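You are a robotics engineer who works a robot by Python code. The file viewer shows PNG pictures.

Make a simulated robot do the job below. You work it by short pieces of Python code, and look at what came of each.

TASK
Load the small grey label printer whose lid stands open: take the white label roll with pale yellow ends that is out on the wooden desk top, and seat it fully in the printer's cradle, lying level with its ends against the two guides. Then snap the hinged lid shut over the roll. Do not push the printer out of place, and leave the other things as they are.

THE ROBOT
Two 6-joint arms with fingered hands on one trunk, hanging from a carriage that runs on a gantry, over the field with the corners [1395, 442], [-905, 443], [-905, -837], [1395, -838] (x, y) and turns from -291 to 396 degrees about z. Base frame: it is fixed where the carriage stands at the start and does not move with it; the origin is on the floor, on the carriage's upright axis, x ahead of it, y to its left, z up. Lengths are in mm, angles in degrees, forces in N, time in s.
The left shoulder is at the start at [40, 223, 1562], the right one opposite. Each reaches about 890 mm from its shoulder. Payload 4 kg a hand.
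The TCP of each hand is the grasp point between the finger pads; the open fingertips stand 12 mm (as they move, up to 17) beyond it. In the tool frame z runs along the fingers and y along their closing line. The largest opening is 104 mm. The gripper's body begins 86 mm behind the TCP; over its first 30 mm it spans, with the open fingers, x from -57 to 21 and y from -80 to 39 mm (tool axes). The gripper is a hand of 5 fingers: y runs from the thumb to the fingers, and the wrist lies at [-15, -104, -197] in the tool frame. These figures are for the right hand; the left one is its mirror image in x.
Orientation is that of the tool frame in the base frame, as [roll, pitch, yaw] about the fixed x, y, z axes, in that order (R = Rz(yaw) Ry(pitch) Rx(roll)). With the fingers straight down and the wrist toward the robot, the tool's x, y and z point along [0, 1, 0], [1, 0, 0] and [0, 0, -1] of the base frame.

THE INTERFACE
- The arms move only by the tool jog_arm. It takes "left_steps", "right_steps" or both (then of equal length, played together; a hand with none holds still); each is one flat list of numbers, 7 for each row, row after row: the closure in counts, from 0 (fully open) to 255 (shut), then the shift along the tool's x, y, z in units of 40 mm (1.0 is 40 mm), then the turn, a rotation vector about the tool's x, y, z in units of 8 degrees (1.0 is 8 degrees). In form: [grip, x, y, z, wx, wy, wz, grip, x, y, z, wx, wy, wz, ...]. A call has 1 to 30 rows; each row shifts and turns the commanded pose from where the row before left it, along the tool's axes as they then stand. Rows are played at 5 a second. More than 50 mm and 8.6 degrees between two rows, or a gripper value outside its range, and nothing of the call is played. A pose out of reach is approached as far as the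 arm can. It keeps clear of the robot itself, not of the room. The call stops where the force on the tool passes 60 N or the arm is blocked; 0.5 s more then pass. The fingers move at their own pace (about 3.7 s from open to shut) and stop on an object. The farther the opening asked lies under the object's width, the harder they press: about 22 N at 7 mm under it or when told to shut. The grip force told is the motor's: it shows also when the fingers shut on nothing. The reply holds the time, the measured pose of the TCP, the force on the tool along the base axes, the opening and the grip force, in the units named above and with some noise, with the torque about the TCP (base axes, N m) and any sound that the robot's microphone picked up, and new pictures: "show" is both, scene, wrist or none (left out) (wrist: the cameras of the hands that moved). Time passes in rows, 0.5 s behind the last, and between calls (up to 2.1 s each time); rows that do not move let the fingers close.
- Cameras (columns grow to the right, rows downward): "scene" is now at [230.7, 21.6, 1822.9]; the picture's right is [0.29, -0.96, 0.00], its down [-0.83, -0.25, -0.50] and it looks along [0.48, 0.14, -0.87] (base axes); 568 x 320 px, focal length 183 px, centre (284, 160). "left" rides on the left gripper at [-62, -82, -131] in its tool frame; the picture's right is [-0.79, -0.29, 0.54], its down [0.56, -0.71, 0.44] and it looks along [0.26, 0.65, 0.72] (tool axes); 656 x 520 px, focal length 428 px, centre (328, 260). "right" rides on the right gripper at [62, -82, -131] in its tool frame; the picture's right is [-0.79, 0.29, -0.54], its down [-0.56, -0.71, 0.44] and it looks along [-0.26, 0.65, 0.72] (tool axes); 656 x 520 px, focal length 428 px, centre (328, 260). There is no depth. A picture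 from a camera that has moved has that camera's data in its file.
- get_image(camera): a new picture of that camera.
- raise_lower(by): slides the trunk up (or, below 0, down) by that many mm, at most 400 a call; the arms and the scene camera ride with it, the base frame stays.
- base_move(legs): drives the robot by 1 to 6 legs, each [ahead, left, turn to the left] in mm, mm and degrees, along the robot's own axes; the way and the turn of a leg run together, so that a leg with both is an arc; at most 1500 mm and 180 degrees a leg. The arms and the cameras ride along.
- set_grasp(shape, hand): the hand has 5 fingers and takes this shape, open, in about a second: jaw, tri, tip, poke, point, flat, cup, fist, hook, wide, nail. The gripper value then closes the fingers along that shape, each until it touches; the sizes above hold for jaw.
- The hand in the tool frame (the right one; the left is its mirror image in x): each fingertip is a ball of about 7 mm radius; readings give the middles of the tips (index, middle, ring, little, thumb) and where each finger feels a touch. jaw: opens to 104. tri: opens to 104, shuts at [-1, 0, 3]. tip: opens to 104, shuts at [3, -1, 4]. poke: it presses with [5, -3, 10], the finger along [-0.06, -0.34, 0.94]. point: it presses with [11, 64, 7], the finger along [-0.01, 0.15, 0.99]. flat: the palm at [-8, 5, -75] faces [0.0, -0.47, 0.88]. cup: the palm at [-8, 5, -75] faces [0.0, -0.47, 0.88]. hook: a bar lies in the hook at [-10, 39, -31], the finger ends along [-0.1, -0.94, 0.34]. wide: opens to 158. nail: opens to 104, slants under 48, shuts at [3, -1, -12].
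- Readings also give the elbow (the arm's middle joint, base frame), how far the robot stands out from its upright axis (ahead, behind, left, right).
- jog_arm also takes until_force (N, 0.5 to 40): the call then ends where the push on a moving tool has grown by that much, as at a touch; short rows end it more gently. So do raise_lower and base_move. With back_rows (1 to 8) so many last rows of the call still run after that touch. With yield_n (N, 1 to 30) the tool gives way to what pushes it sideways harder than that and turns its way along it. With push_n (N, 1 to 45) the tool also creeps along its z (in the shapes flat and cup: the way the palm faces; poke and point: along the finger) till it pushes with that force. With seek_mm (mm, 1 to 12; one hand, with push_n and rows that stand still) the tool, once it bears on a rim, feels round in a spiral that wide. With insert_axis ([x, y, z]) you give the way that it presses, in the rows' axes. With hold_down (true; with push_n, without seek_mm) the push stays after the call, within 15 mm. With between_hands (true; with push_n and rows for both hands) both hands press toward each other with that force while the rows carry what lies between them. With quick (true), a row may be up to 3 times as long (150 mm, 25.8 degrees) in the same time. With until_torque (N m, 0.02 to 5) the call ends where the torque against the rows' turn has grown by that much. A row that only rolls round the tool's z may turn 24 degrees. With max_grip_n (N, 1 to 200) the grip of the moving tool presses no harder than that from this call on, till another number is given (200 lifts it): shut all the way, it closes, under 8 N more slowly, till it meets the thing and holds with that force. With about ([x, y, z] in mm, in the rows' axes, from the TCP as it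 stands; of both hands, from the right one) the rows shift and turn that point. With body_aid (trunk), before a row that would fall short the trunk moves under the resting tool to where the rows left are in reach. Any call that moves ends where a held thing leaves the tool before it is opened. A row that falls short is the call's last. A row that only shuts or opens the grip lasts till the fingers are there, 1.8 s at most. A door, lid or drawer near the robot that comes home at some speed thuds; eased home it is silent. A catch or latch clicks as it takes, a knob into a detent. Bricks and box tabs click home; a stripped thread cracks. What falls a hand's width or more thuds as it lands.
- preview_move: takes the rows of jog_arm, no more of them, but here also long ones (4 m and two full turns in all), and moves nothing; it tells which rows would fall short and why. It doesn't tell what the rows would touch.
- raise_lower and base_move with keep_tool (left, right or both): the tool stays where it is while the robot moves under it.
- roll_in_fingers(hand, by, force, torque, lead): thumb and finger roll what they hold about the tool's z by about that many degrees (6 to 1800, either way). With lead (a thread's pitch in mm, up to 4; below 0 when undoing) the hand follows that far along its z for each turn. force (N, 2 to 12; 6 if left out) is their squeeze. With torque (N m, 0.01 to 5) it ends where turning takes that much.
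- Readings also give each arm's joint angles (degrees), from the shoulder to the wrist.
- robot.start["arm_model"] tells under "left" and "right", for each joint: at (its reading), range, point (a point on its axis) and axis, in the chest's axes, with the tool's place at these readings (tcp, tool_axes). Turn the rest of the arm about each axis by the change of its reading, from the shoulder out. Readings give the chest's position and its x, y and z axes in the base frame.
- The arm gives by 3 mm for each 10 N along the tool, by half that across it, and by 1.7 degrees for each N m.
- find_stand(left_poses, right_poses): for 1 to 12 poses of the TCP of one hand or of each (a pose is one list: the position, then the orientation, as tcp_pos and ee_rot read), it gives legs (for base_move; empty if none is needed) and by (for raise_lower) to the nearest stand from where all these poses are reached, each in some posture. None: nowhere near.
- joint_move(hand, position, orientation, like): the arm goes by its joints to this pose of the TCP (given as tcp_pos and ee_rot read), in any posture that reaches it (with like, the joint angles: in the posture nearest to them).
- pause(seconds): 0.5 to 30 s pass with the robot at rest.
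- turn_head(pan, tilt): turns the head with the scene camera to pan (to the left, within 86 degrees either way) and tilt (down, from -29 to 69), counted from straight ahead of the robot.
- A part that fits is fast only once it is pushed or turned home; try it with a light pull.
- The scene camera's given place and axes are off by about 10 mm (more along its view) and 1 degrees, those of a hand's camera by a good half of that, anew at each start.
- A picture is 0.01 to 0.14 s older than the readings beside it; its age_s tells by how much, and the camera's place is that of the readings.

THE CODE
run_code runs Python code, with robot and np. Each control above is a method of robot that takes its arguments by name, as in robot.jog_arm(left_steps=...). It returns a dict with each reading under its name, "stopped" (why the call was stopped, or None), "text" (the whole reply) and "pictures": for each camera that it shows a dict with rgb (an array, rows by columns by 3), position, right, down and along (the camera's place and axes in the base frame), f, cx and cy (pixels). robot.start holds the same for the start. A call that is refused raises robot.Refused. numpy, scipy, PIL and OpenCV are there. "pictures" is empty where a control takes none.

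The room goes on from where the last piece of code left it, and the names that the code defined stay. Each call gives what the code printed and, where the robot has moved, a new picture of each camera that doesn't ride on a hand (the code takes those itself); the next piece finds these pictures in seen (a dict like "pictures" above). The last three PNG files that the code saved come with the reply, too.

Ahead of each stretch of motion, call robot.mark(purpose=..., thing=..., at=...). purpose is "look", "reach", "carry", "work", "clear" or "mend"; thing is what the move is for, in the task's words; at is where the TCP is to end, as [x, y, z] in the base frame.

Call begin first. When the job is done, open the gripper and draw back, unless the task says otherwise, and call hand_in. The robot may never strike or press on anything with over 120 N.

Request:
begin()

```text
The code runs in /workdir/runs/start0.
clock: 0.0
left_tcp_pos: [283.8, 349.0, 982.6]
left_ee_rot: [179.9, 0.0, 89.9]
left_contact_force: [0.2, 0.1, -0.5]
left_moment: [0.0, 0.01, 0.0]
left_finger_gap: 103.8
left_finger_force: 0.0
left_shape: jaw
left_fingertips: [[-10.4, 57.8, 2.4], [9.8, 59.2, 4.5], [31.1, 57.8, 0.5], [55.6, 55.1, -17.8], [-0.6, -59.7, 2.1]]
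left_joint angles: [-34.6, 17.9, 0.0, 111.5, 8.7, -39.3, 10.3]
left_elbow: [-121.9, 328.4, 1273.6]
right_tcp_pos: [621.7, 41.1, 981.0]
right_ee_rot: [180.0, 0.0, 90.0]
right_contact_force: [0.1, -0.7, -0.2]
right_moment: [-0.02, -0.01, 0.02]
right_finger_gap: 103.5
right_finger_force: 0.1
right_shape: jaw
right_fingertips: [[11.9, 58.1, 3.1], [-10.2, 58.7, 4.4], [-30.5, 59.2, 0.3], [-54.6, 54.8, -18.5], [0.0, -58.3, 2.0]]
right_joint angles: [40.6, -17.8, 0.0, 26.8, 147.8, 34.9, -151.6]
right_elbow: [276.9, -120.6, 1329.5]
trunk travel left (down, up): [-735.0, 65.0]
robot x, y, heading: [-1.5, 0.8, -0.0]
stands out: [697.0, 189.0, 412.0, 293.0]
chest position: [0.3, -0.1, 1561.1]
chest axes: [[1.0, 0.0, 0.0], [0.0, 1.0, 0.0], [0.0, 0.0, 1.0]]
head pan, tilt: [16.9, 60.2]
at 0 s; pictures: scene
```

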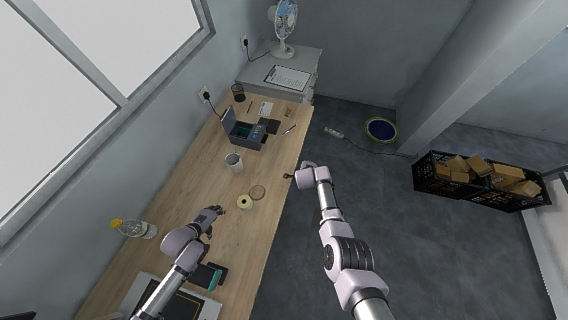

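```python
from PIL import Image
import json
print({k:v for k,v in robot.start.items() if k not in('pictures','text')})
P0={}
for c in ['scene','left','right']:
    r=robot.get_image(camera=c)
    p=r['pictures'][c];P0[c]=p
    print(c,{k:v for k,v in p.items() if k!='rgb'})
    im=Image.fromarray(p['rgb'])
    if c=='scene':
        im=im.crop((150,60,350,260)).resize((1000,1000),Image.BICUBIC)
    im.save(c+'.png')
```

```text
{'stopped': None, 'clock': 0.0, 'left_tcp_pos': [283.8, 349.0, 982.6], 'left_ee_rot': [179.9, 0.0, 89.9], 'left_contact_force': [0.2, 0.1, -0.5], 'left_moment': [0.0, 0.01, 0.0], 'left_finger_gap': 103.8, 'left_finger_force': 0.0, 'left_shape': 'jaw', 'left_fingertips': [[-10.4, 57.8, 2.4], [9.8, 59.2, 4.5], [31.1, 57.8, 0.5], [55.6, 55.1, -17.8], [-0.6, -59.7, 2.1]], 'left_joint angles': [-34.6, 17.9, 0.0, 111.5, 8.7, -39.3, 10.3], 'left_elbow': [-121.9, 328.4, 1273.6], 'right_tcp_pos': [621.7, 41.1, 981.0], 'right_ee_rot': [180.0, 0.0, 90.0], 'right_contact_force': [0.1, -0.7, -0.2], 'right_moment': [-0.02, -0.01, 0.02], 'right_finger_gap': 103.5, 'right_finger_force': 0.1, 'right_shape': 'jaw', 'right_fingertips': [[11.9, 58.1, 3.1], [-10.2, 58.7, 4.4], [-30.5, 59.2, 0.3], [-54.6, 54.8, -18.5], [0.0, -58.3, 2.0]], 'right_joint angles': [40.6, -17.8, 0.0, 26.8, 147.8, 34.9, -151.6], 'right_elbow': [276.9, -120.6, 1329.5], 'trunk travel left (down, up)': [-735.0, 65.0], 'robot x, y, heading': [-1.5, 0.8, -0.0], 'stands out': [697.0, 189.0, 412.0, 293.0], 'chest position': [0.3, -0.1, 1561.1], 'chest axes': [[1.0, 0.0, 0.0], [0.0, 1.0, 0.0], [0.0, 0.0, 1.0]], 'head pan, tilt': [16.9, 60.2], 'arm_model': {'left': {'at': [-34.65, 17.89, 0.0, 111.47, 8.73, -39.32, 10.28], 'range': [[-66.0, 170.0], [-23.0, 147.0], [0.0, 0.0], [2.0, 144.0], [-164.0, 164.0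], [-115.0, 115.0], [-172.0, 172.0]], 'point': [[40.0, 152.3, 0.0], [40.0, 223.0, 0.0], [-15.9, 254.7, -80.8], [-121.3, 328.7, -286.6], [-32.2, 326.3, -338.9], [179.1, 364.2, -383.1], [212.2, 364.2, -427.1]], 'axis': [[0.0, -1.0, 0.0], [0.8227, 0.0, -0.5685], [0.0, 0.0, 0.0], [-0.1747, -0.9516, -0.2527], [-0.9636, 0.1124, 0.2426], [-0.1419, -0.984, -0.1077], [-0.6019, -0.0006, 0.7986]], 'slides': [False, False, False, False, False, False, False], 'tcp': [283.6, 349.3, -580.4], 'tool_axes': [[-0.0007, 1.0, 0.0003], [1.0, 0.0007, 0.0001], [0.0001, 0.0003, -1.0]]}, 'right': {'at': [40.59, -17.77, 0.0, 26.81, 147.84, 34.92, -151.58], 'range': [[-66.0, 170.0], [-23.0, 147.0], [0.0, 0.0], [2.0, 144.0], [-164.0, 164.0], [-115.0, 115.0], [-172.0, 172.0]], 'point': [[40.0, -152.4, 0.0], [40.0, -223.0, 0.0], [104.0, -191.5, -74.6], [276.2, -118.0, -229.1], [352.6, -86.9, -291.4], [516.9, 25.4, -383.2], [550.0, 25.4, -427.2]], 'axis': [[0.0, -1.0, 0.0], [-0.7594, 0.0, -0.6506], [0.0, 0.0, 0.0], [0.1986, -0.9523, -0.2318], [0.8955, 0.2724, -0.352], [-0.3802, 0.8794, -0.2865], [0.6018, -0.0001, -0.7987]], 'slides': [False, False, False, False, False, False, False], 'tcp': [621.4, 40.4, -580.5], 'tool_axes': [[0.0, 1.0, -0.0001], [1.0, 0.0, -0.0001], [-0.0001, -0.0001, -1.0]]}}}
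scene {'position': array([ 230.7,   21.6, 1822.9]), 'right': array([ 0.2912, -0.9567,  0.    ]), 'down': array([-0.8298, -0.2525, -0.4977]), 'along': array([ 0.4761,  0.1449, -0.8674]), 'f': 183.0, 'cx': 284.0, 'cy': 160.0, 'age_s': 0.046}
left {'position': array([ 202.3,  287.8, 1112.1]), 'right': array([-0.2894, -0.7881, -0.5432]), 'down': array([-0.7065,  0.5588, -0.4343]), 'along': array([ 0.6458,  0.2581, -0.7185]), 'f': 427.6, 'cx': 328.0, 'cy': 260.0, 'age_s': 0.028}
right {'position': array([ 539.2,  101.7, 1112.8]), 'right': array([ 0.2869, -0.7892,  0.543 ]), 'down': array([-0.707 , -0.557 , -0.4358]), 'along': array([ 0.6464, -0.2588, -0.7177]), 'f': 427.6, 'cx': 328.0, 'cy': 260.0, 'age_s': 0.038}
at 0 s; pictures: scene.png, left.png, right.png
```

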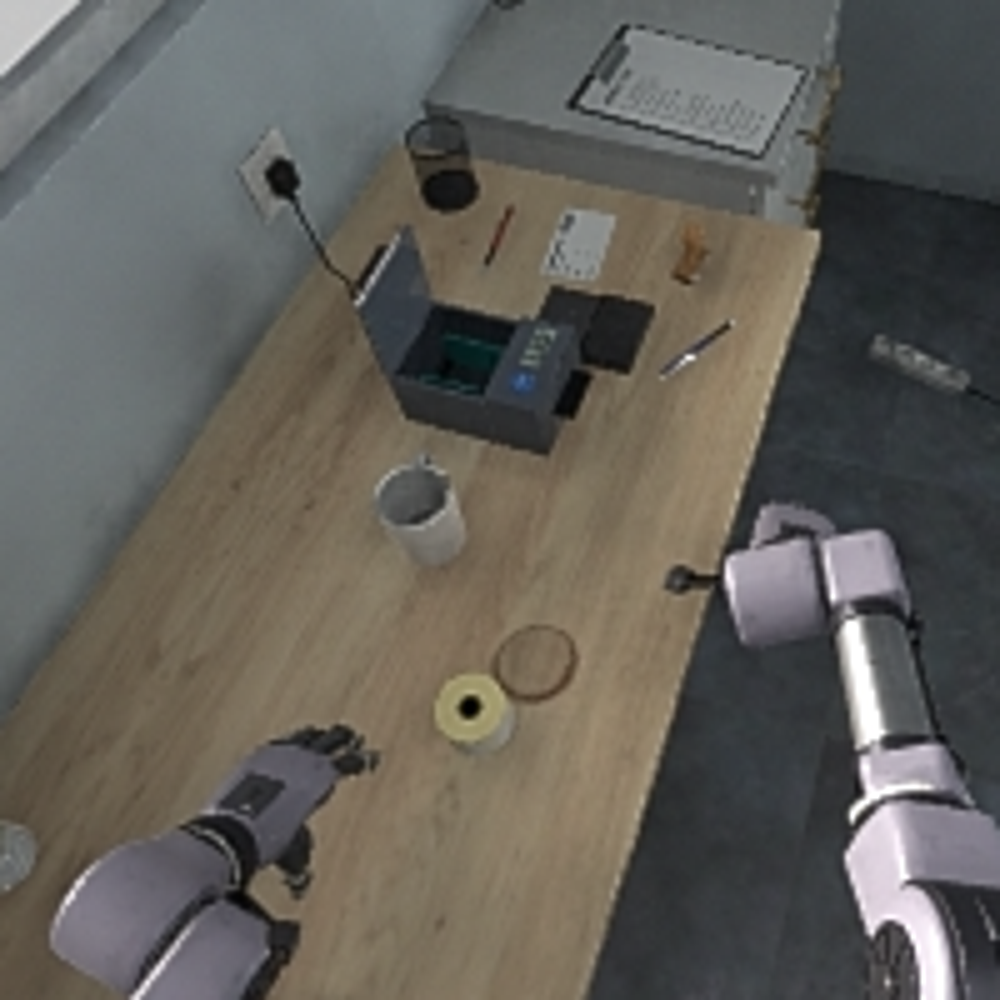

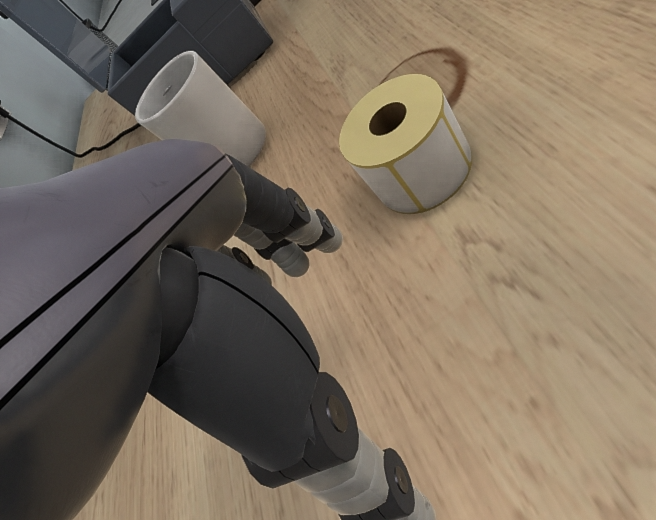

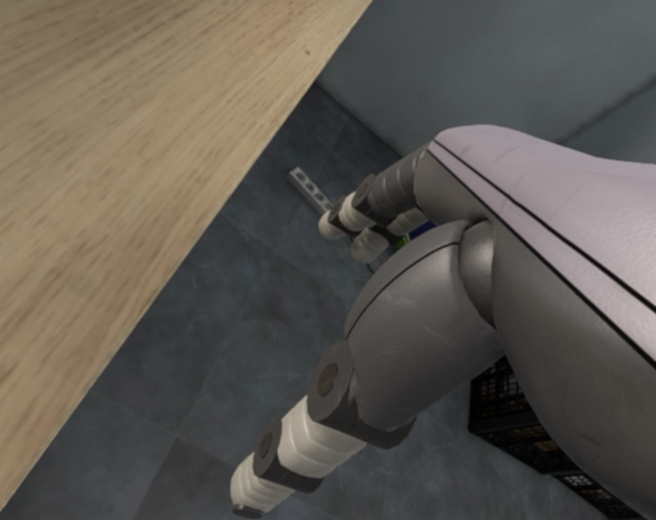

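```python
from scipy.spatial.transform import Rotation as Rot
np.set_printoptions(precision=1,suppress=True,linewidth=160)
def ray(p,u,v):
    d=p['along']+p['right']*(u-p['cx'])/p['f']+p['down']*(v-p['cy'])/p['f']
    return np.array(p['position'],float),d/np.linalg.norm(d)
def tri(*obs):
    A=np.zeros((3,3));b=np.zeros(3);rs=[]
    for p,u,v in obs:
        o,d=ray(p,u,v);M=np.eye(3)-np.outer(d,d);A+=M;b+=M@o;rs.append((o,M))
    X=np.linalg.solve(A,b)
    return X,[round(float(np.linalg.norm(M@(X-o))),1) for o,M in rs]
def onz(p,u,v,z):
    o,d=ray(p,u,v);return o+d*(z-o[2])/d[2]
def proj(p,X):
    d=np.array(X,float)-p['position']
    z=d@p['along']
    return np.stack([p['cx']+p['f']*(d@p['right'])/z,p['cy']+p['f']*(d@p['down'])/z],-1)
def crop(p,box,s,name):
    im=Image.fromarray(p['rgb'] if isinstance(p,dict) else p).crop(box)
    im=im.resize((im.width*s,im.height*s),Image.BICUBIC);im.save(name);return im
S=P0['scene'];L=P0['left'];Rr=P0['right']
sc=lambda x,y:(S,150+x/5,60+y/5)
print('roll top',tri(sc(469,707),(L,387.5,118.5)))
print('mug top',tri(sc(414,494),(L,166,87)))
print('printer front near bottom',tri(sc(548,454),(L,273,42)))
print('printer back near top',tri(sc(389,376),(L,108,92)))
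# average several scene frames
ims=[robot.get_image(camera='scene')['pictures']['scene']['rgb'].astype(float) for i in range(8)]
av=np.mean(ims,0)
av2=(255*(av/255)**0.7).astype(np.uint8)
crop(av2,(205,85,305,185),10,'a.png')
crop(L,(0,0,330,200),3,'b.png')
crop(L,(310,30,510,230),5,'c.png')
```

```text
roll top (array([430.6, 283.8, 939. ]), [6.6, 6.6])
mug top (array([622.3, 423.9, 977. ]), [2.9, 2.9])
printer front near bottom (array([762.4, 333.1, 885. ]), [5.7, 5.7])
printer back near top (array([761.2, 521.6, 972.9]), [2.3, 2.3])
at 0 s; pictures: a.png, b.png, c.png
```

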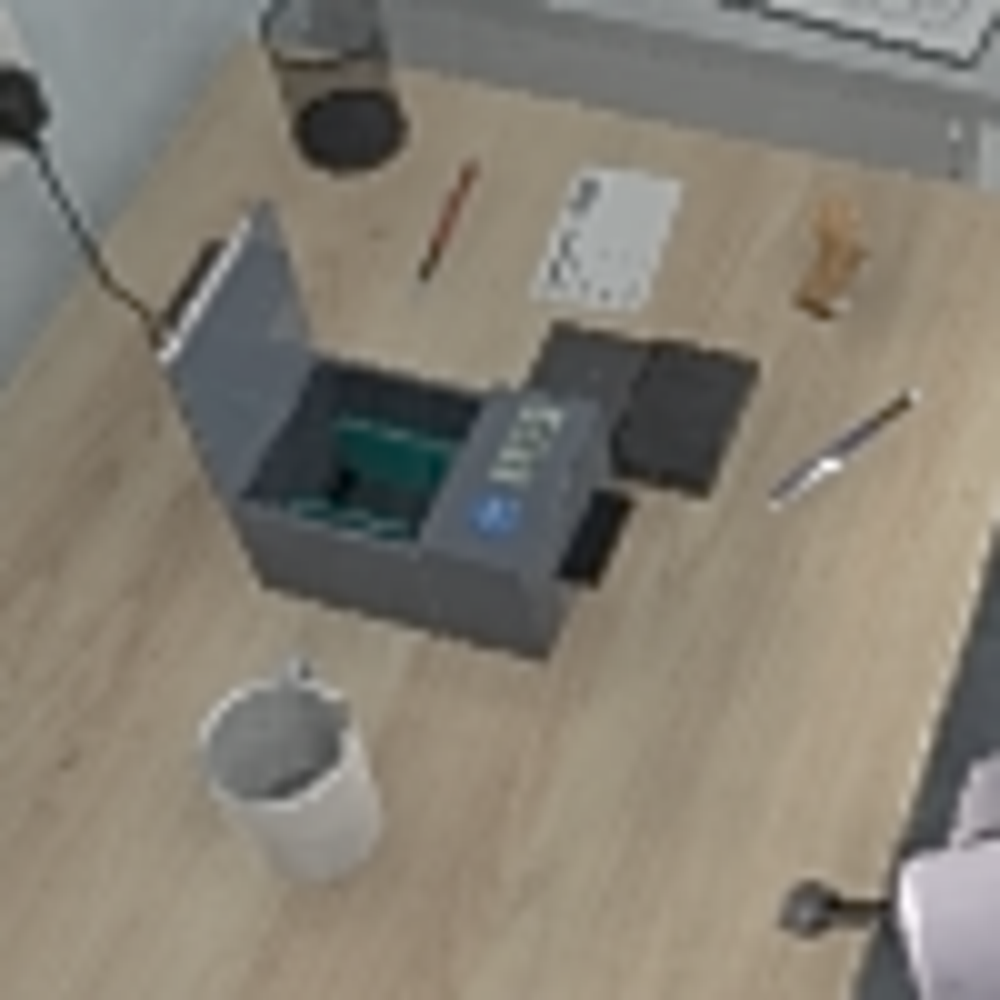

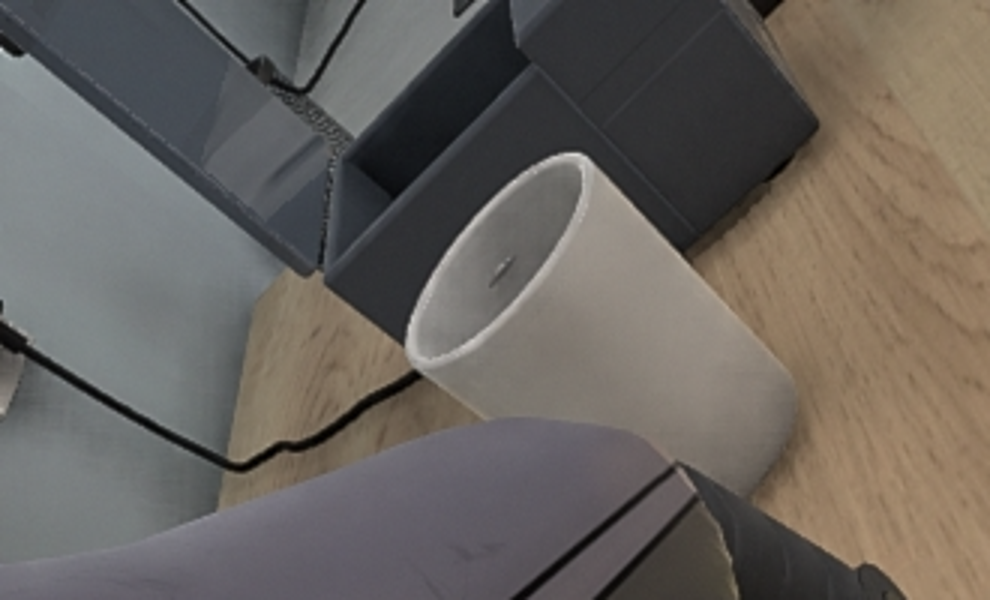

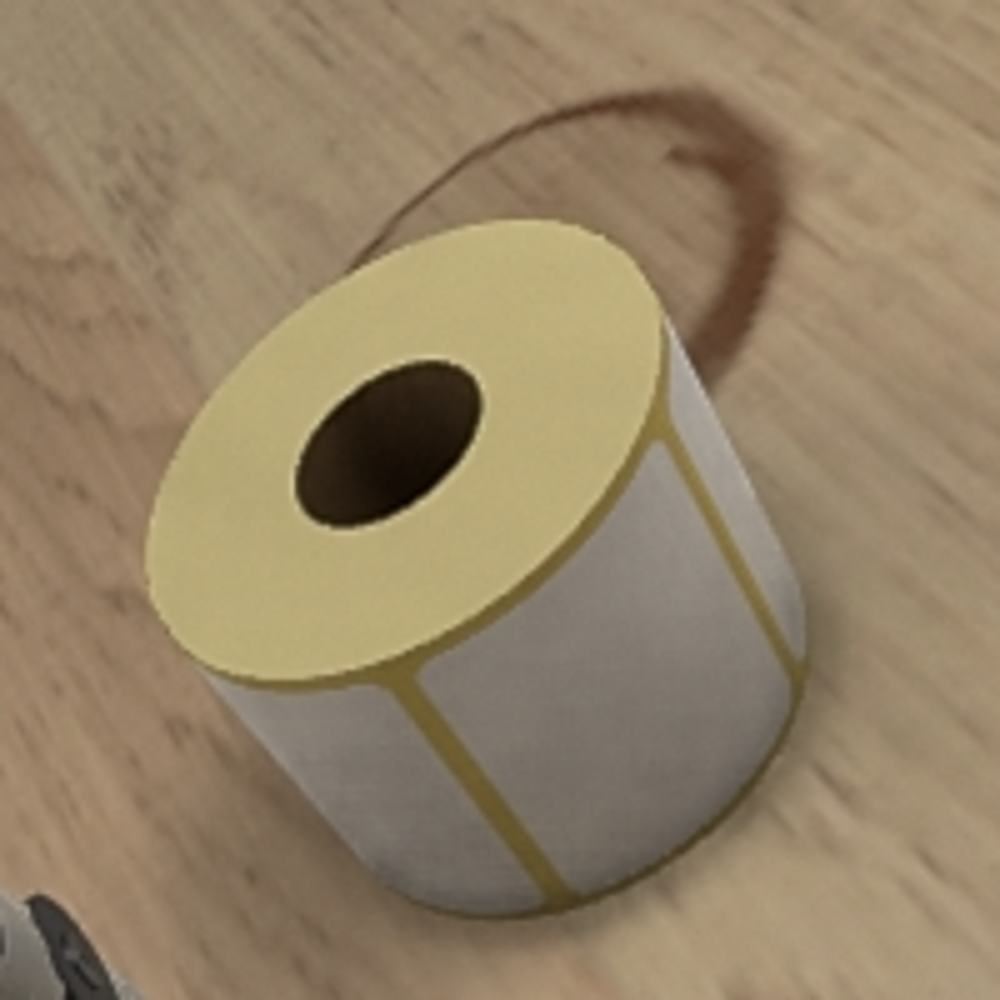

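```python
import cv2
from scipy.optimize import least_squares
rgb=L['rgb'].astype(int)
hsv=cv2.cvtColor(L['rgb'],cv2.COLOR_RGB2HSV)
print(hsv[90,410],hsv[60,350],hsv[200,480])
m=((hsv[...,0]>=21)&(hsv[...,0]<35)&(hsv[...,2]>160)&(hsv[...,1]>60)).astype(np.uint8)
n,lab,st,_=cv2.connectedComponentsWithStats(m)
mm=(lab==lab[90,410]).astype(np.uint8)
mm=cv2.morphologyEx(mm,cv2.MORPH_OPEN,np.ones((3,3),np.uint8))
cs,_=cv2.findContours(mm,cv2.RETR_EXTERNAL,cv2.CHAIN_APPROX_NONE)
c=max(cs,key=len)[:,0]
def circ(P):
    A=np.c_[2*P[:,:2],np.ones(len(P))];s=np.linalg.lstsq(A,(P[:,:2]**2).sum(1),rcond=None)[0]
    r=np.sqrt(s[2]+s[0]**2+s[1]**2);return s[:2],r,np.std(np.linalg.norm(P[:,:2]-s[:2],axis=1))
bot=[(310+x/5,30+y/5) for x,y in [(410,897),(450,915),(500,920),(560,912),(640,881),(720,822),(780,750),(803,690)]]
for z in [930,935,940,945]:
    P=np.array([onz(L,u+.5,v+.5,z) for u,v in c]);cc,r,e=circ(P)
    f=lambda zb:[np.linalg.norm(onz(L,u,v,zb[0])[:2]-cc)-r-.3 for u,v in bot]
    s=least_squares(f,[880.])
    print(z,cc,2*r+.6,e,s.x,z-s.x)
sa=lambda x,y:(S,205+x/10,85+y/10)
for nme,(x,y),z in [('back near top',(238,500),970),('back far top',(315,355),970),('front near rim',(420,545),970),('front far rim',(485,395),980),('back near bot',(265,585),880),('front near bot',(548,660),880),('guide far a',(335,422),945),('guide far b',(455,445),945),('guide near a',(290,503),945),('guide near b',(405,527),945)]:
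    print(nme,onz(*sa(x,y),z))
print(tri(sa(420,545),(L,533/3,65/3)),tri(sa(315,355),(L,340/3,157/3)),tri(sa(165,362),(L,-3,5)))
for uv in [(314,106),(232,90),(248,319),(75,319),(152,232),(206,276),(170,298)]: print(uv,onz(S,*uv,880))
```

```text
[ 23  88 189] [ 17  75 154] [ 18  76 161]
930 [437.1 277.7] 73.48021809389205 0.3244231179765139 [870.4] [59.6]
935 [430.7 278. ] 71.47911380794655 0.3155152893664924 [877.1] [57.9]
940 [424.2 278.3] 69.47800952200967 0.30660746075646994 [883.7] [56.3]
945 [417.8 278.6] 67.47690523607176 0.2976996321464475 [890.4] [54.6]
back near top [765.9 520.9 970. ]
back far top [881.2 524.1 970. ]
front near rim [766.8 406.9 970. ]
front far rim [874.2 408.  980. ]
back near bot [766.5 528.4 880. ]
front near bot [765.8 339.1 880. ]
guide far a [853.9 504.5 945. ]
guide far b [858.6 426.9 945. ]
guide near a [788.6 504.7 945. ]
guide near b [792.2 431.8 945. ]
(array([764.6, 401.5, 972.7]), [3.7, 3.7]) (array([878.8, 518.9, 973. ]), [3.1, 3.1]) (array([ 758.1,  520.3, 1096. ]), [2.2, 2.2])
(314, 106) [1236.6  103.5  880. ]
(232, 90) [1220.6  736.5  880. ]
(248, 319) [ 11.5 104.1 880. ]
(75, 319) [-188.2  760.2  880. ]
(152, 232) [177.1 674.  880. ]
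(206, 276) [ 92.  334.6 880. ]
(170, 298) [-20.5 439.3 880. ]
at 0 s; pictures: none, as the robot has not moved
```

```python
def Rm(e): return Rot.from_euler('xyz',e,degrees=True).as_matrix()
def Eu(R): return Rot.from_matrix(R).as_euler('xyz',degrees=True)
def Rax(a,d): return Rot.from_rotvec(np.array(a,float)/np.linalg.norm(a)*np.radians(d)).as_matrix()
def Rg(az,th):
    a,t=np.radians([az,th])
    z=np.array([np.cos(a)*np.cos(t),np.sin(a)*np.cos(t),-np.sin(t)]);y=np.array([-np.sin(a),np.cos(a),0])
    return np.c_[np.cross(y,z),y,z]
def pose(r): return np.array(r['left_tcp_pos'],float),Rm(r['left_ee_rot'])
def rows_from(p,R,path):
    out=[]
    for g,q,Q in path:
        out+=[float(g)]+list(R.T@(q-p)/40)+list(np.degrees(Rot.from_matrix(R.T@Q).as_rotvec())/8)
        p,R=q,Q
    return [float(x) for x in out]
def seg(p,R,q,Q,g,mm=35,dg=7.5,n=None):
    p=np.array(p,float);q=np.array(q,float)
    rv=Rot.from_matrix(R.T@Q).as_rotvec()
    if n is None: n=max(1,int(np.ceil(max(np.linalg.norm(q-p)/mm,np.degrees(np.linalg.norm(rv))/dg))))
    return [(g,p+(q-p)*i/n,R@Rot.from_rotvec(rv*i/n).as_matrix()) for i in range(1,n+1)]
def show(r):
    print('\n'.join(l for l in r['text'].split('\n') if not l.startswith('right_')))
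p0,R0=pose(robot.start)
views=[dict(pic=L,p=p0,R=R0)]
for az in(-30,-45):
    print(robot.preview_move(left_steps=rows_from(p0,R0,seg(p0,R0,[428,278,915],Rg(az,35),0)))['text'])
print(robot.find_stand(left_poses=[[822,463,935]+list(Eu(Rg(0,125))),[822,440,1080]+list(Eu(Rg(0,125))),[822,545,1100]+list(Eu(Rg(0,90)))])['text'])
robot.mark(purpose='reach',thing='white label roll',at=[428,278,915])
r=robot.set_grasp(shape='tri',hand='left');show(r)
pl=robot.get_image(camera='left')['pictures']['left'];crop(pl,(0,0,656,520),2,'a.png')
```

```text
left hand would fall short: row 8, 9, 10, 11 (row 8: the arm can't take that pose from this posture; short by 15.0 mm and 7.0 degrees; another posture of the arm reaches the last pose; with body_aid the robot looks for a place from which the rows are in reach)
left fingertips at the last pose, as now bent (base frame): [[465.0, 325.0, 921.0], [455.0, 331.0, 903.0], [442.0, 339.0, 888.0], [415.0, 350.0, 879.0], [400.0, 227.0, 912.0]]
every row is in reach
left fingertips at the last pose, as now bent (base frame): [[475.0, 314.0, 920.0], [468.0, 322.0, 903.0], [457.0, 333.0, 888.0], [434.0, 351.0, 879.0], [387.0, 236.0, 912.0]]
legs: [[450.0, -75.0, 0.0]]
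by: -400.0
clock: 0.9
left_tcp_pos: [283.7, 349.1, 982.6]
left_ee_rot: [179.9, 0.0, 89.9]
left_contact_force: [-0.4, 0.4, -0.1]
left_moment: [-0.03, 0.01, 0.0]
left_finger_gap: 103.9
left_finger_force: 0.1
left_shape: tri
left_fingertips: [[-10.4, 57.8, 2.4], [9.8, 59.2, 4.5], [26.6, -7.8, -49.9], [42.0, -10.7, -55.4], [-0.6, -59.7, 2.1]]
left_joint angles: [-34.7, 17.9, 0.0, 111.5, 8.7, -39.3, 10.3]
left_elbow: [-121.9, 328.4, 1273.6]
trunk travel left (down, up): [-735.0, 65.0]
robot x, y, heading: [-1.5, 0.8, -0.0]
stands out: [697.0, 189.0, 411.0, 293.0]
chest position: [0.3, -0.1, 1561.1]
chest axes: [[1.0, 0.0, 0.0], [0.0, 1.0, 0.0], [0.0, 0.0, 1.0]]
head pan, tilt: [16.9, 60.2]
at 1 s; pictures: scene, a.png
```

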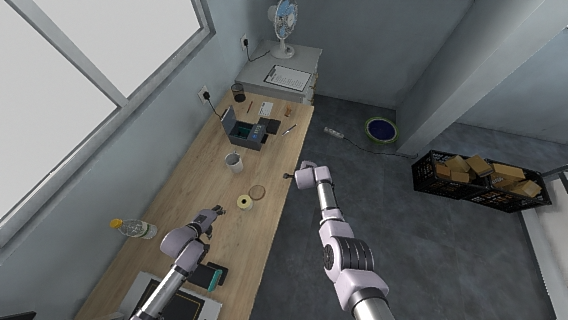

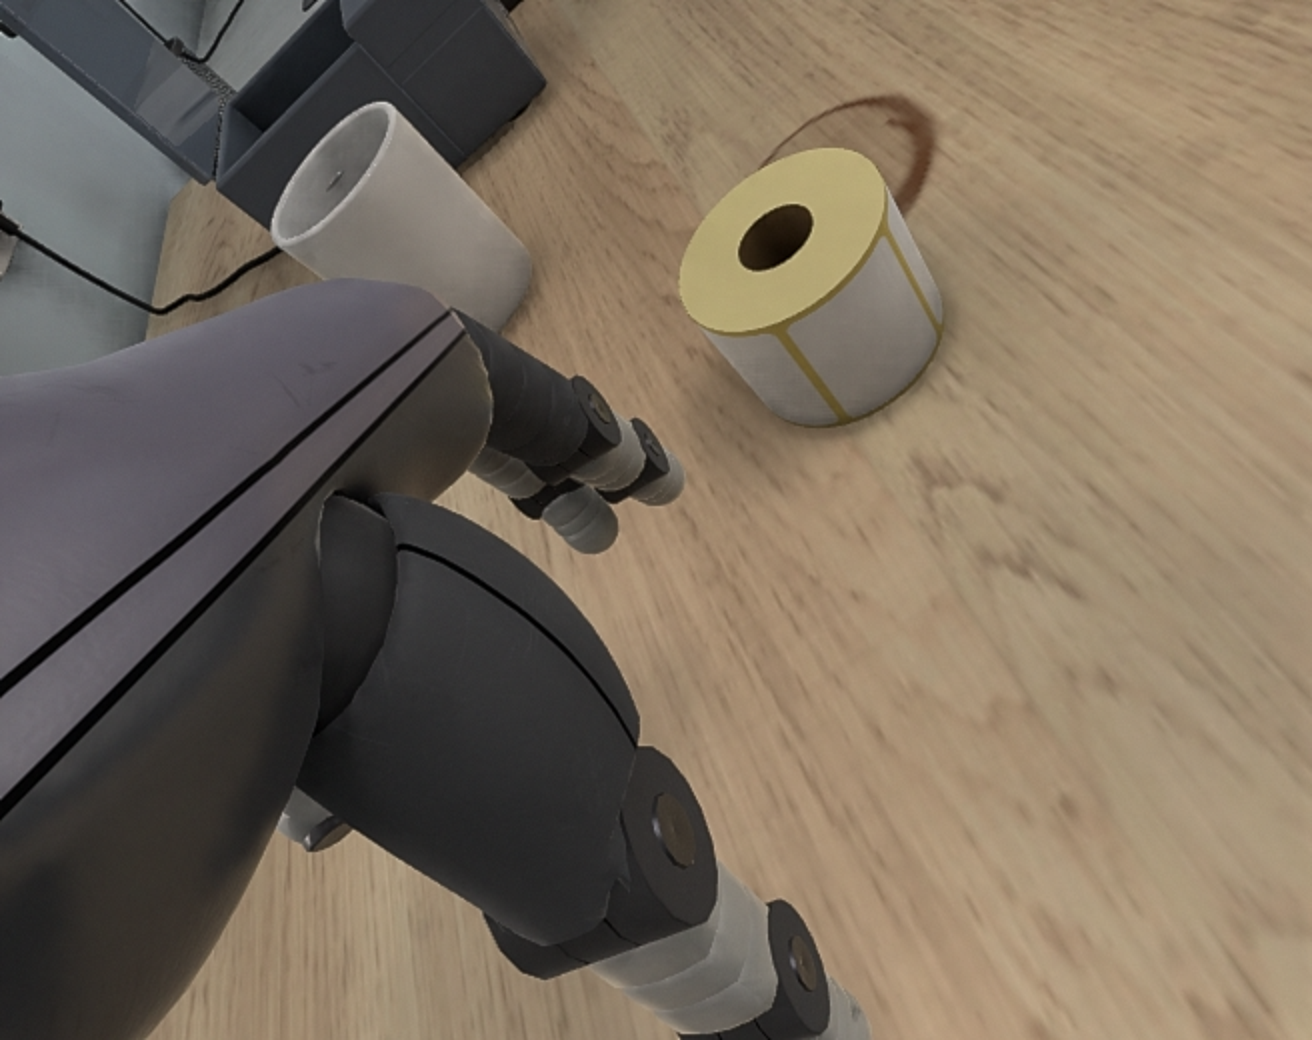

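```python
AM=robot.start['arm_model']['left']
lo,hi=np.array(AM['range']).T;idx=[0,1,3,4,5,6]
def fk(q):
    R=np.eye(3);t=np.zeros(3);pts=[]
    for i in range(7):
        P=np.array(AM['point'][i]);pts.append(R@P+t)
        if i==2: continue
        Q=Rax(AM['axis'][i],q[i]-AM['at'][i])
        t=t+R@(P-Q@P);R=R@Q
    return R@np.array(AM['tcp'])+t,R@np.array(AM['tool_axes']).T,np.array(pts)
def ik(p,R,q0,base=(0,0,0),zc=1561.1,lim=False):
    B=Rax([0,0,1],base[2]);o=np.array([base[0],base[1],zc])
    pc=B.T@(np.array(p)-o);Rc=B.T@R
    def f(x):
        q=np.zeros(7);q[idx]=x;a,b,_=fk(q)
        return np.r_[a-pc,200*Rot.from_matrix(b.T@Rc).as_rotvec()]
    s=least_squares(f,np.array(q0,float)[idx],method='lm')
    q=np.zeros(7);q[idx]=s.x
    return q,np.linalg.norm(s.fun),(B@fk(q)[2].T).T+o
q0=np.array(r['left_joint angles'])
for az in(-30,-45,-60,-75):
    q=q0;print('az',az)
    for k,(g,p,R) in enumerate(seg(p0,R0,[428,278,915],Rg(az,35),0,n=12)):
        q,e,pts=ik(p,R,q)
        if k%3==2: print(q,round(e,1),pts[3],pts[5])
    if az==-60: qg=q
for base in[(450,0,0),(550,0,0),(650,0,0),(550,-100,0),(650,-100,0),(650,-200,15),(700,-200,30)]:
    q=qg;print(base)
    for g,p,R in seg([428,278,915],Rg(-60,35),[428,278,1000],Rg(-60,35),0): q,e,pts=ik(p,R,q)
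    n=20
    for k,(g,p,R) in enumerate(seg([428,278,1000],Rg(-60,35),[822,440,1080],Rg(0,125),0,n=n)):
        q,e,pts=ik(p,R,q,np.array(base)*(k+1)/n)
    print(q,round(e,1),pts[3],pts[5])
    for g,p,R in seg(p,R,[822,463,935],R,0): q,e,pts=ik(p,R,q,base)
    print(q,round(e,1),pts[3],pts[5])
```

```text
az -30
[-30.8  14.2   0.  103.8   8.6 -28.4  24.6] 0.0 [-104.8  307.2 1259. ] [ 186.3  358.6 1143.1]
[-26.    9.    0.   93.2   2.  -15.8  43.8] 0.0 [ -81.7  277.  1242.3] [ 194.8  341.2 1101.6]
[-19.7   5.9   0.   78.1 -21.1  -3.3  81.9] 12.2 [ -46.8  258.1 1228.6] [ 214.5  323.4 1066.3]
[-14.6   9.4   0.   80.  118.3  10.1 -36.4] 0.0 [ -16.2  279.2 1224.9] [ 228.3  272.6 1015.8]
az -45
[-30.3  16.4   0.  104.7  15.6 -30.8  18.5] 0.0 [-100.3  319.9 1260.7] [ 192.5  368.5 1145.9]
[-25.3  13.5   0.   96.3  23.1 -21.5  24.3] 0.0 [ -75.5  303.2 1245.6] [ 204.7  364.  1105.8]
[-19.6  10.3   0.   86.9  35.  -12.1  25.2] 0.0 [ -45.2  284.2 1232. ] [ 217.7  349.4 1061.6]
[-13.2   9.6   0.   77.9  72.   -4.6   3.4] 0.0 [  -8.3  280.1 1223.9] [ 233.7  324.5 1015.9]
az -60
[-29.6  18.4   0.  105.2  21.7 -33.3  13.1] 0.0 [ -94.9  331.7 1262.2] [ 199.4  377.6 1148.5]
[-23.9  17.8   0.   97.1  37.8 -27.   11.2] 0.0 [ -65.   328.4 1249.4] [ 217.6  384.7 1109.7]
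[-17.5  17.3   0.   87.2  61.4 -21.7   1.1] 0.0 [ -29.7  325.3 1238.6] [ 234.8  383.6 1064.8]
[ -9.1  17.9   0.   72.  101.4 -21.  -25.2] 0.0 [  18.3  328.7 1233. ] [ 252.4  373.2 1015.8]
az -75
[-28.7  20.3   0.  105.5  27.1 -35.9   8.3] 0.0 [ -88.7  342.4 1263.6] [ 207.   385.7 1151.1]
[-21.8  21.5   0.   96.5  48.8 -32.8   0.8] 0.0 [ -51.   349.1 1252.6] [ 233.3  402.8 1113.3]
[-13.4  22.    0.   83.5  75.7 -32.4 -13.7] 0.0 [  -4.5  351.9 1243.7] [ 258.4  413.3 1067.6]
[ -1.6  21.3   0.   61.5 104.8 -38.5 -34.4] 0.0 [  61.2  347.8 1239.7] [ 283.   415.4 1015.8]
(450, 0, 0)
[  16.6    8.2    0.    72.1  -35.3 -114.7   65.9] 0.0 [ 616.3  272.2 1243.4] [ 922.9  335.5 1250.2]
[ 27.2   7.8   0.   27.5 -33.2 -85.8  84.5] 0.0 [ 672.8  269.7 1271.8] [ 922.9  358.5 1105.2]
(550, 0, 0)
[  -1.    10.9    0.    93.7  -32.4 -119.7   65.7] 0.0 [ 614.4  288.1 1222.7] [ 922.9  335.5 1250.2]
[  4.    9.5   0.   60.9 -29.5 -95.3  80.1] 0.0 [ 643.7  280.  1224.7] [ 922.9  358.5 1105.2]
(650, 0, 0)
[ -18.9   14.2    0.   110.   -27.4 -120.9   70.8] 0.0 [ 610.7  307.3 1235.6] [ 922.9  335.5 1250.2]
[-13.4  11.4   0.   78.4 -26.5 -96.7  82. ] 0.0 [ 641.1  290.9 1225.9] [ 922.9  358.5 1105.2]
(550, -100, 0)
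[  -1.1   25.6    0.    88.2  -16.4 -114.7   68.5] 0.0 [ 614.5  271.7 1250.3] [ 922.9  335.5 1250.2]
[  8.7  19.2   0.   49.3 -22.3 -86.2  77.4] 0.0 [ 669.1  236.  1244.4] [ 922.9  358.5 1105.2]
(650, -100, 0)
[ -22.5   34.6    0.   106.2   -3.3 -116.1   81.5] 0.0 [ 609.4  318.5 1288. ] [ 922.9  335.5 1250.2]
[-11.   22.9   0.   69.9 -15.7 -89.6  80.7] 0.0 [ 659.1  256.8 1244.1] [ 922.9  358.5 1105.2]
(650, -200, 15)
[   5.1   25.     0.    80.   -22.1 -100.9   55.7] 0.0 [ 649.   181.4 1253.2] [ 922.9  335.5 1250.2]
[ 18.5  19.    0.   33.8 -31.3 -70.3  69.8] 0.0 [ 729.5  168.2 1262.3] [ 922.9  358.5 1105.2]
(700, -200, 30)
[ 14.6  11.    0.   73.4 -38.3 -92.   44.7] 0.0 [ 689.4  127.4 1241.9] [ 922.9  335.5 1250.2]
[ 28.4   9.9   0.   22.7 -46.5 -63.4  69.2] 0.0 [ 756.4  158.1 1277.3] [ 922.9  358.5 1105.2]
at 1 s; pictures: none, as the robot has not moved
```

```python
cur=r
cmd=[p0.copy(),R0.copy()]
def go(path,frm=None,pic=True,**kw):
    global cur
    p,R=frm if frm is not None else pose(cur)
    r=robot.jog_arm(left_steps=rows_from(p,R,path),**kw);cur=r;show(r)
    cmd[0],cmd[1]=path[-1][1],path[-1][2]
    if pic: snap()
    return r
def snap(name='a.png'):
    pl=robot.get_image(camera='left')['pictures']['left'];p,R=pose(cur)
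    views.append(dict(pic=pl,p=p,R=R,tips=np.array(cur['left_fingertips'])))
    crop(pl,(0,0,656,520),2,name);print('view',len(views)-1)
RG=Rg(-62,35)
path=seg(*pose(cur),[400,331,950],RG,0)
print(robot.preview_move(left_steps=rows_from(*pose(cur),path))['text'])
robot.mark(purpose='reach',thing='white label roll',at=[426,282,915])
r=go(path)
```

```text
every row is in reach
left fingertips at the last pose, as now bent (base frame): [[455.0, 351.0, 956.0], [451.0, 362.0, 938.0], [367.0, 377.0, 956.0], [357.0, 388.0, 946.0], [349.0, 302.0, 947.0]]
clock: 3.2
left_tcp_pos: [399.6, 332.1, 949.4]
left_ee_rot: [-180.0, 54.7, 118.3]
left_contact_force: [0.1, 1.3, 0.0]
left_moment: [0.01, -0.04, -0.01]
left_finger_gap: 103.9
left_finger_force: 0.0
left_shape: tri
left_fingertips: [[-10.4, 57.8, 2.4], [9.8, 59.2, 4.5], [26.2, -6.8, -54.3], [42.1, -10.5, -61.3], [0.1, -59.4, 2.0]]
left_joint angles: [-15.5, 27.4, 0.0, 79.7, 106.3, -22.0, -20.9]
left_elbow: [-12.1, 383.6, 1258.0]
left joints allow a turn about the tool's z of: [0.0, 0.0]
trunk travel left (down, up): [-735.0, 65.0]
robot x, y, heading: [-1.5, 0.8, -0.0]
stands out: [697.0, 94.0, 482.0, 293.0]
chest position: [0.2, -0.1, 1561.1]
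chest axes: [[1.0, 0.0, -0.0002], [0.0, 1.0, 0.0], [0.0002, 0.0, 1.0]]
head pan, tilt: [16.9, 60.2]
view 1
at 3 s; pictures: scene, a.png
```

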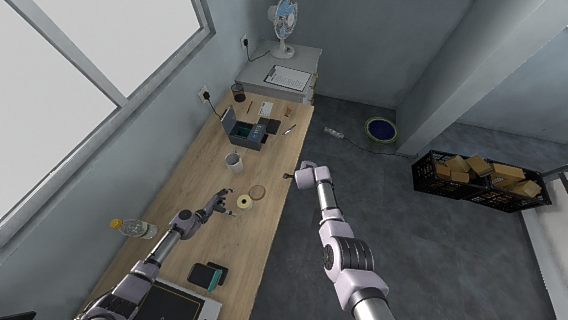

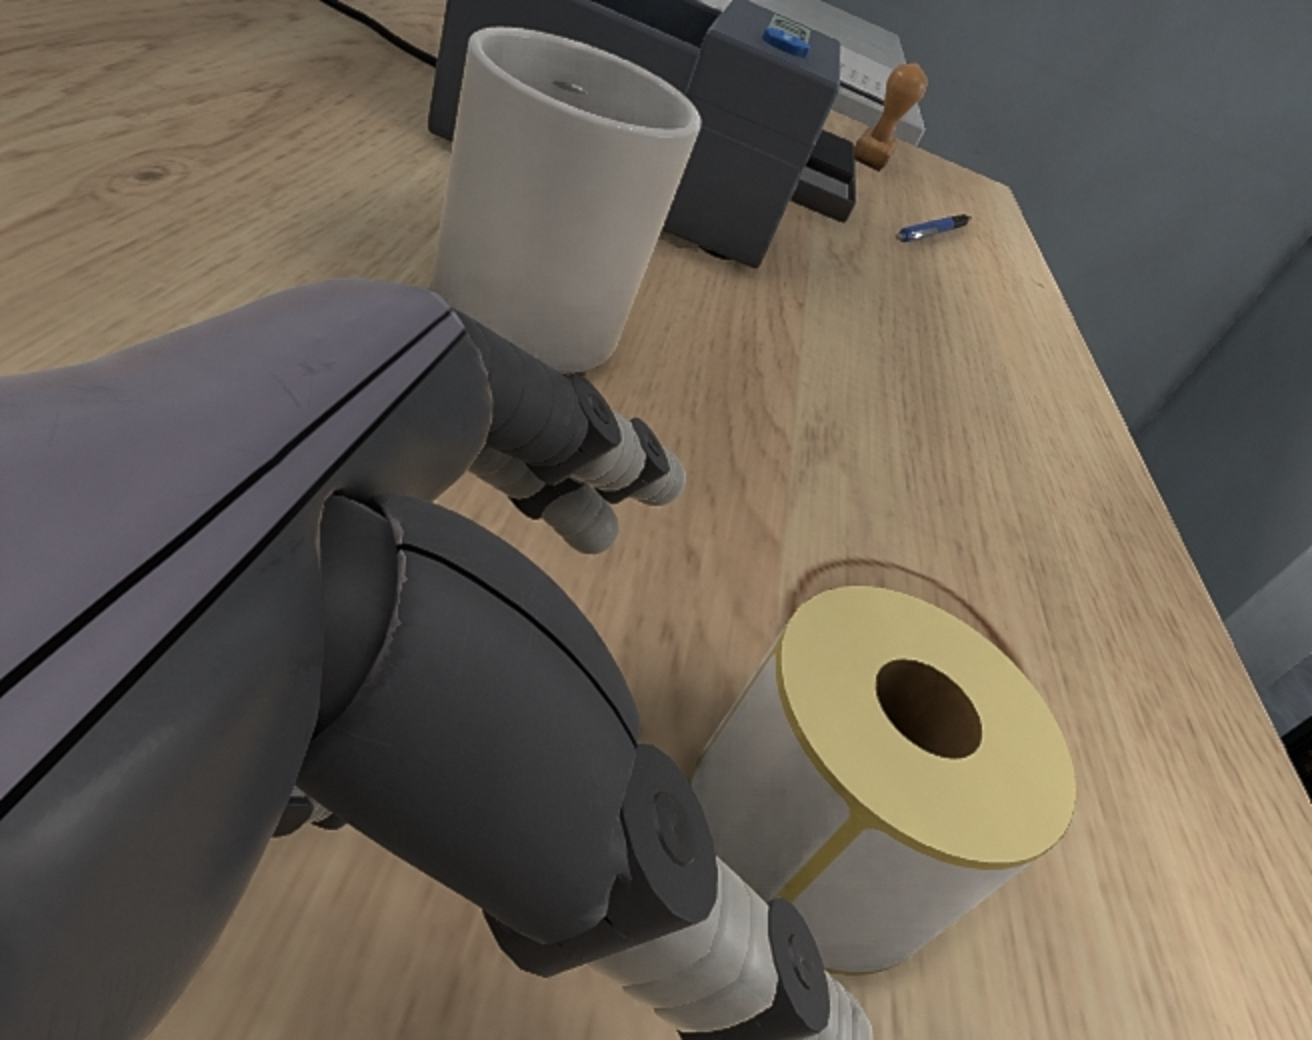

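```python
V=views[1]
print(proj(V['pic'],V['p']+V['tips']@V['R'].T)*2)
for v in views:
    print(v['R'].T@(v['pic']['position']-v['p']),np.round(v['R'].T@np.c_[v['pic']['right'],v['pic']['down'],v['pic']['along']],4).tolist())
def edge_pts(pic,seed,kind):
    a=pic['rgb'];hsv=cv2.cvtColor(a,cv2.COLOR_RGB2HSV)
    if kind=='top': m=((hsv[...,0]>=21)&(hsv[...,0]<35)&(hsv[...,2]>160)&(hsv[...,1]>60))
    else: m=hsv[...,2]<125
    m=cv2.morphologyEx(m.astype(np.uint8),cv2.MORPH_OPEN,np.ones((3,3),np.uint8))
    n,lab=cv2.connectedComponents(m);mm=(lab==lab[seed[1],seed[0]]).astype(np.uint8)
    c=max(cv2.findContours(mm,cv2.RETR_EXTERNAL,cv2.CHAIN_APPROX_NONE)[0],key=len)[:,0]+.5
    d=c-c.mean(0);c=c+.45*d/np.linalg.norm(d,axis=1)[:,None]
    return c[np.linspace(0,len(c)-1,24).astype(int)]
def cam(v,x):
    p=v['pic'];Q=v['R']@Rot.from_rotvec(np.radians(x[3:6])).as_matrix()@v['R'].T
    return dict(p,position=p['position']+v['R']@x[:3],right=Q@p['right'],down=Q@p['down'],along=Q@p['along'])
E=[(0,edge_pts(L,(410,90),'top'),edge_pts(L,(387,118),'hole')),(1,edge_pts(V['pic'],(420,320),'top'),edge_pts(V['pic'],(464,354),'hole'))]
pairs=[((273,42),(757/2,267/2)),((533/3,65/3),(699/2,48/2))]
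def res(x):
    out=list(x[:3]/4)+list(x[3:6]/.5)
    for i,t,h in E:
        C=cam(views[i],x)
        out+=[(np.linalg.norm(onz(C,u,v,x[8])[:2]-x[6:8])-x[9])/.7 for u,v in t]
        out+=[(np.linalg.norm(onz(C,u,v,x[8])[:2]-x[6:8])-x[10])/1. for u,v in h]
    C0,C1=cam(views[0],x),cam(views[1],x)
    out+=[(np.linalg.norm(onz(C0,u,v,x[11])[:2]-x[6:8])-x[9])/.7 for u,v in bot]
    out+=[(np.linalg.norm(onz(C1,u/2,v/2,x[11])[:2]-x[6:8])-x[9])/.7 for u,v in [(835,974),(860,976),(885,970)]]
    for a,b in pairs:
        X,e=tri((C0,*a),(C1,*b));out+=list((proj(C0,X)-a)/.8)+list((proj(C1,X)-b)/.8)
    out+=list(((proj(C1,V['p']+V['tips'][:2]@V['R'].T)-np.array([[657,478],[589,524]])/2)/1.5).ravel())
    return out
s=least_squares(res,np.r_[np.zeros(6),428,278,937,35,12,880]);XC=s.x[:6].copy()
print(np.round(s.x,2).tolist(),s.cost,np.sqrt(np.diag(np.linalg.inv(s.jac.T@s.jac))))
C0,C1=cam(views[0],XC),cam(views[1],XC)
for a,b in pairs: print(tri((C0,*a),(C1,*b)))
def onx(p,u,v,x):
    o,d=ray(p,u,v);return o+d*(x-o[0])/d[0]
xx=tri((C0,*pairs[0][0]),(C1,*pairs[0][1]))[0][0]
for uv in[(429,131),(706,36),(838,88)]: print(onx(C1,uv[0]/2,uv[1]/2,xx))
print(onx(C0,109,95,xx))
crop(V['pic'],(220,150,380,300),6,'a.png')
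```

```text
[[ 618.   472.7]
 [ 556.2  520.9]
 [ 314.9  728.5]
 [ 198.3  793.4]
 [ 768.6 1052.1]]
[ -61.3  -81.2 -129.6] [[-0.7886, 0.5576, 0.2592], [-0.289, -0.7082, 0.6441], [0.5427, 0.4331, 0.7196]]
[ -62.5  -80.3 -130.3] [[-0.7891, 0.5572, 0.2589], [-0.2878, -0.7075, 0.6455], [0.5428, 0.4348, 0.7186]]
[4.61, -1.42, -8.31, -0.32, 0.11, 0.11, 415.32, 283.2, 956.07, 33.54, 12.27, 902.17] 8.599893262337268 [1.1 1.6 1.4 0.2 0.3 0.2 1.5 0.8 1.1 0.2 0.2 1.2]
(array([729.4, 329.5, 907.6]), [0.1, 0.1])
(array([729.2, 395.1, 991.7]), [0.1, 0.1])
[729.4 511.4 907. ]
[729.4 393.9 997.5]
[729.4 329.2 999.7]
[729.4 512.3 988.9]
at 3 s; pictures: a.png
```

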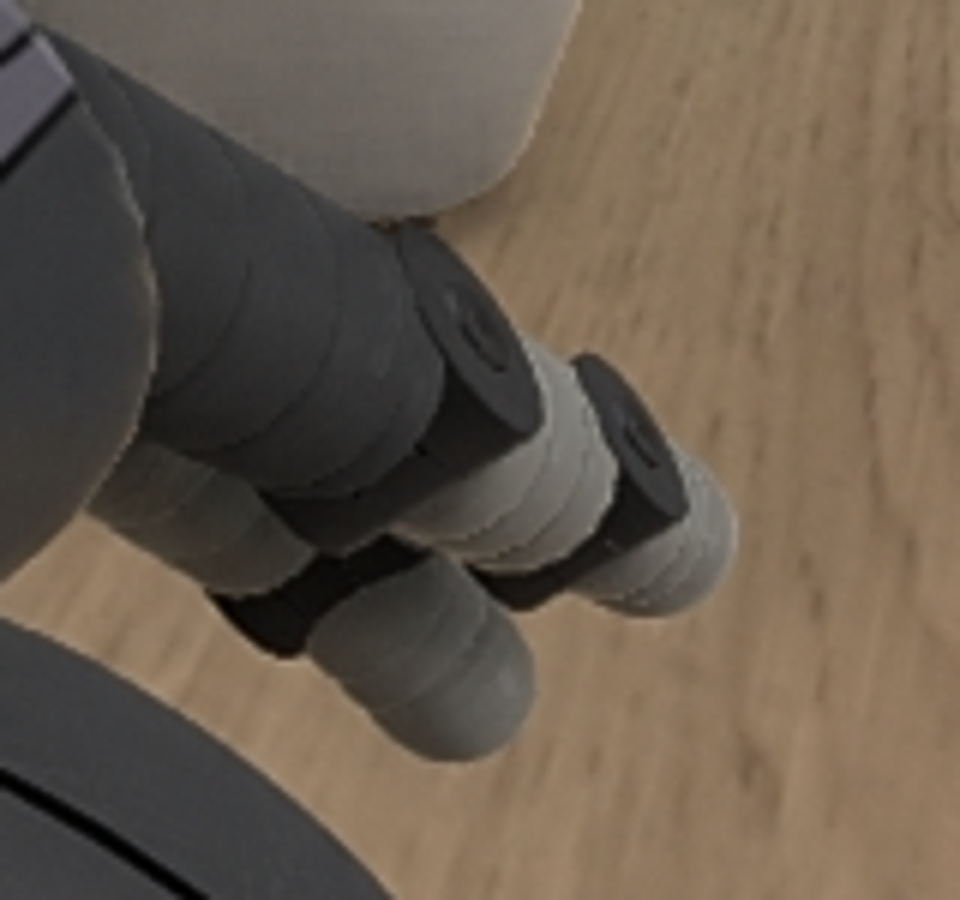

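```python
S1=seen['scene']
ims=[robot.get_image(camera='scene')['pictures']['scene']['rgb'].astype(float) for i in range(6)]
av=(255*(np.mean(ims,0)/255)**0.7).astype(np.uint8)
im=np.array(crop(av,(180,120,320,245),8,'a.png'))
pts=list(V['p']+V['tips']@V['R'].T)+[[415.3,283.2,956],[729.4,329.5,907.6],[729.4,511.4,907],[729.4,512.3,989],Rr['position'],C1['position']]
for X in pts:
    u,v=(proj(S1,X)-[180,120])*8;cv2.circle(im,(int(u),int(v)),4,(255,0,0),-1)
Image.fromarray(im).save('a.png')
# ortho views of desk
def ortho(C,z,x0,x1,y0,y1,s):
    xs,ys=np.meshgrid(np.arange(x0,x1,1/s),np.arange(y1,y0,-1/s))
    uv=proj(C,np.stack([xs,ys,np.full_like(xs,z)],-1)).astype(np.float32)-.5
    return cv2.remap(C['rgb'],uv[...,0],uv[...,1],cv2.INTER_CUBIC)
Image.fromarray(np.vstack([ortho(C,902,300,850,80,380,2) for C in(C0,C1)])).save('b.png')
for z in(880,890,902):
    print(z,onz(C1,1011/2,186/2,z),onz(C1,1311/2,772/2,z),onz(Rr,372,0,z),onz(Rr,0,510,z),onz(S,314,106,z))
print(proj(Rr,np.array(robot.start['right_tcp_pos'])+np.array(robot.start['right_fingertips'])@Rm(robot.start['right_ee_rot']).T))
```

```text
880 [1300.8   68.6  880. ] [537.6  62.4 880. ] [1187.9  100.9  880. ] [541.4 105.2 880. ] [1236.6  103.5  880. ]
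890 [1249.4   83.6  890. ] [525.   77.7 890. ] [1160.  101.  890.] [541.3 105.1 890. ] [1226.   102.6  890. ]
902 [1187.8  101.6  902. ] [509.9  96.1 902. ] [1126.6  101.   902. ] [541.2 104.9 902. ] [1213.2  101.6  902. ]
[[339.8 231.2]
 [374.3 257.9]
 [411.1 276.6]
 [475.2 295.2]
 [268.  511.7]]
at 3 s; pictures: a.png, b.png
```

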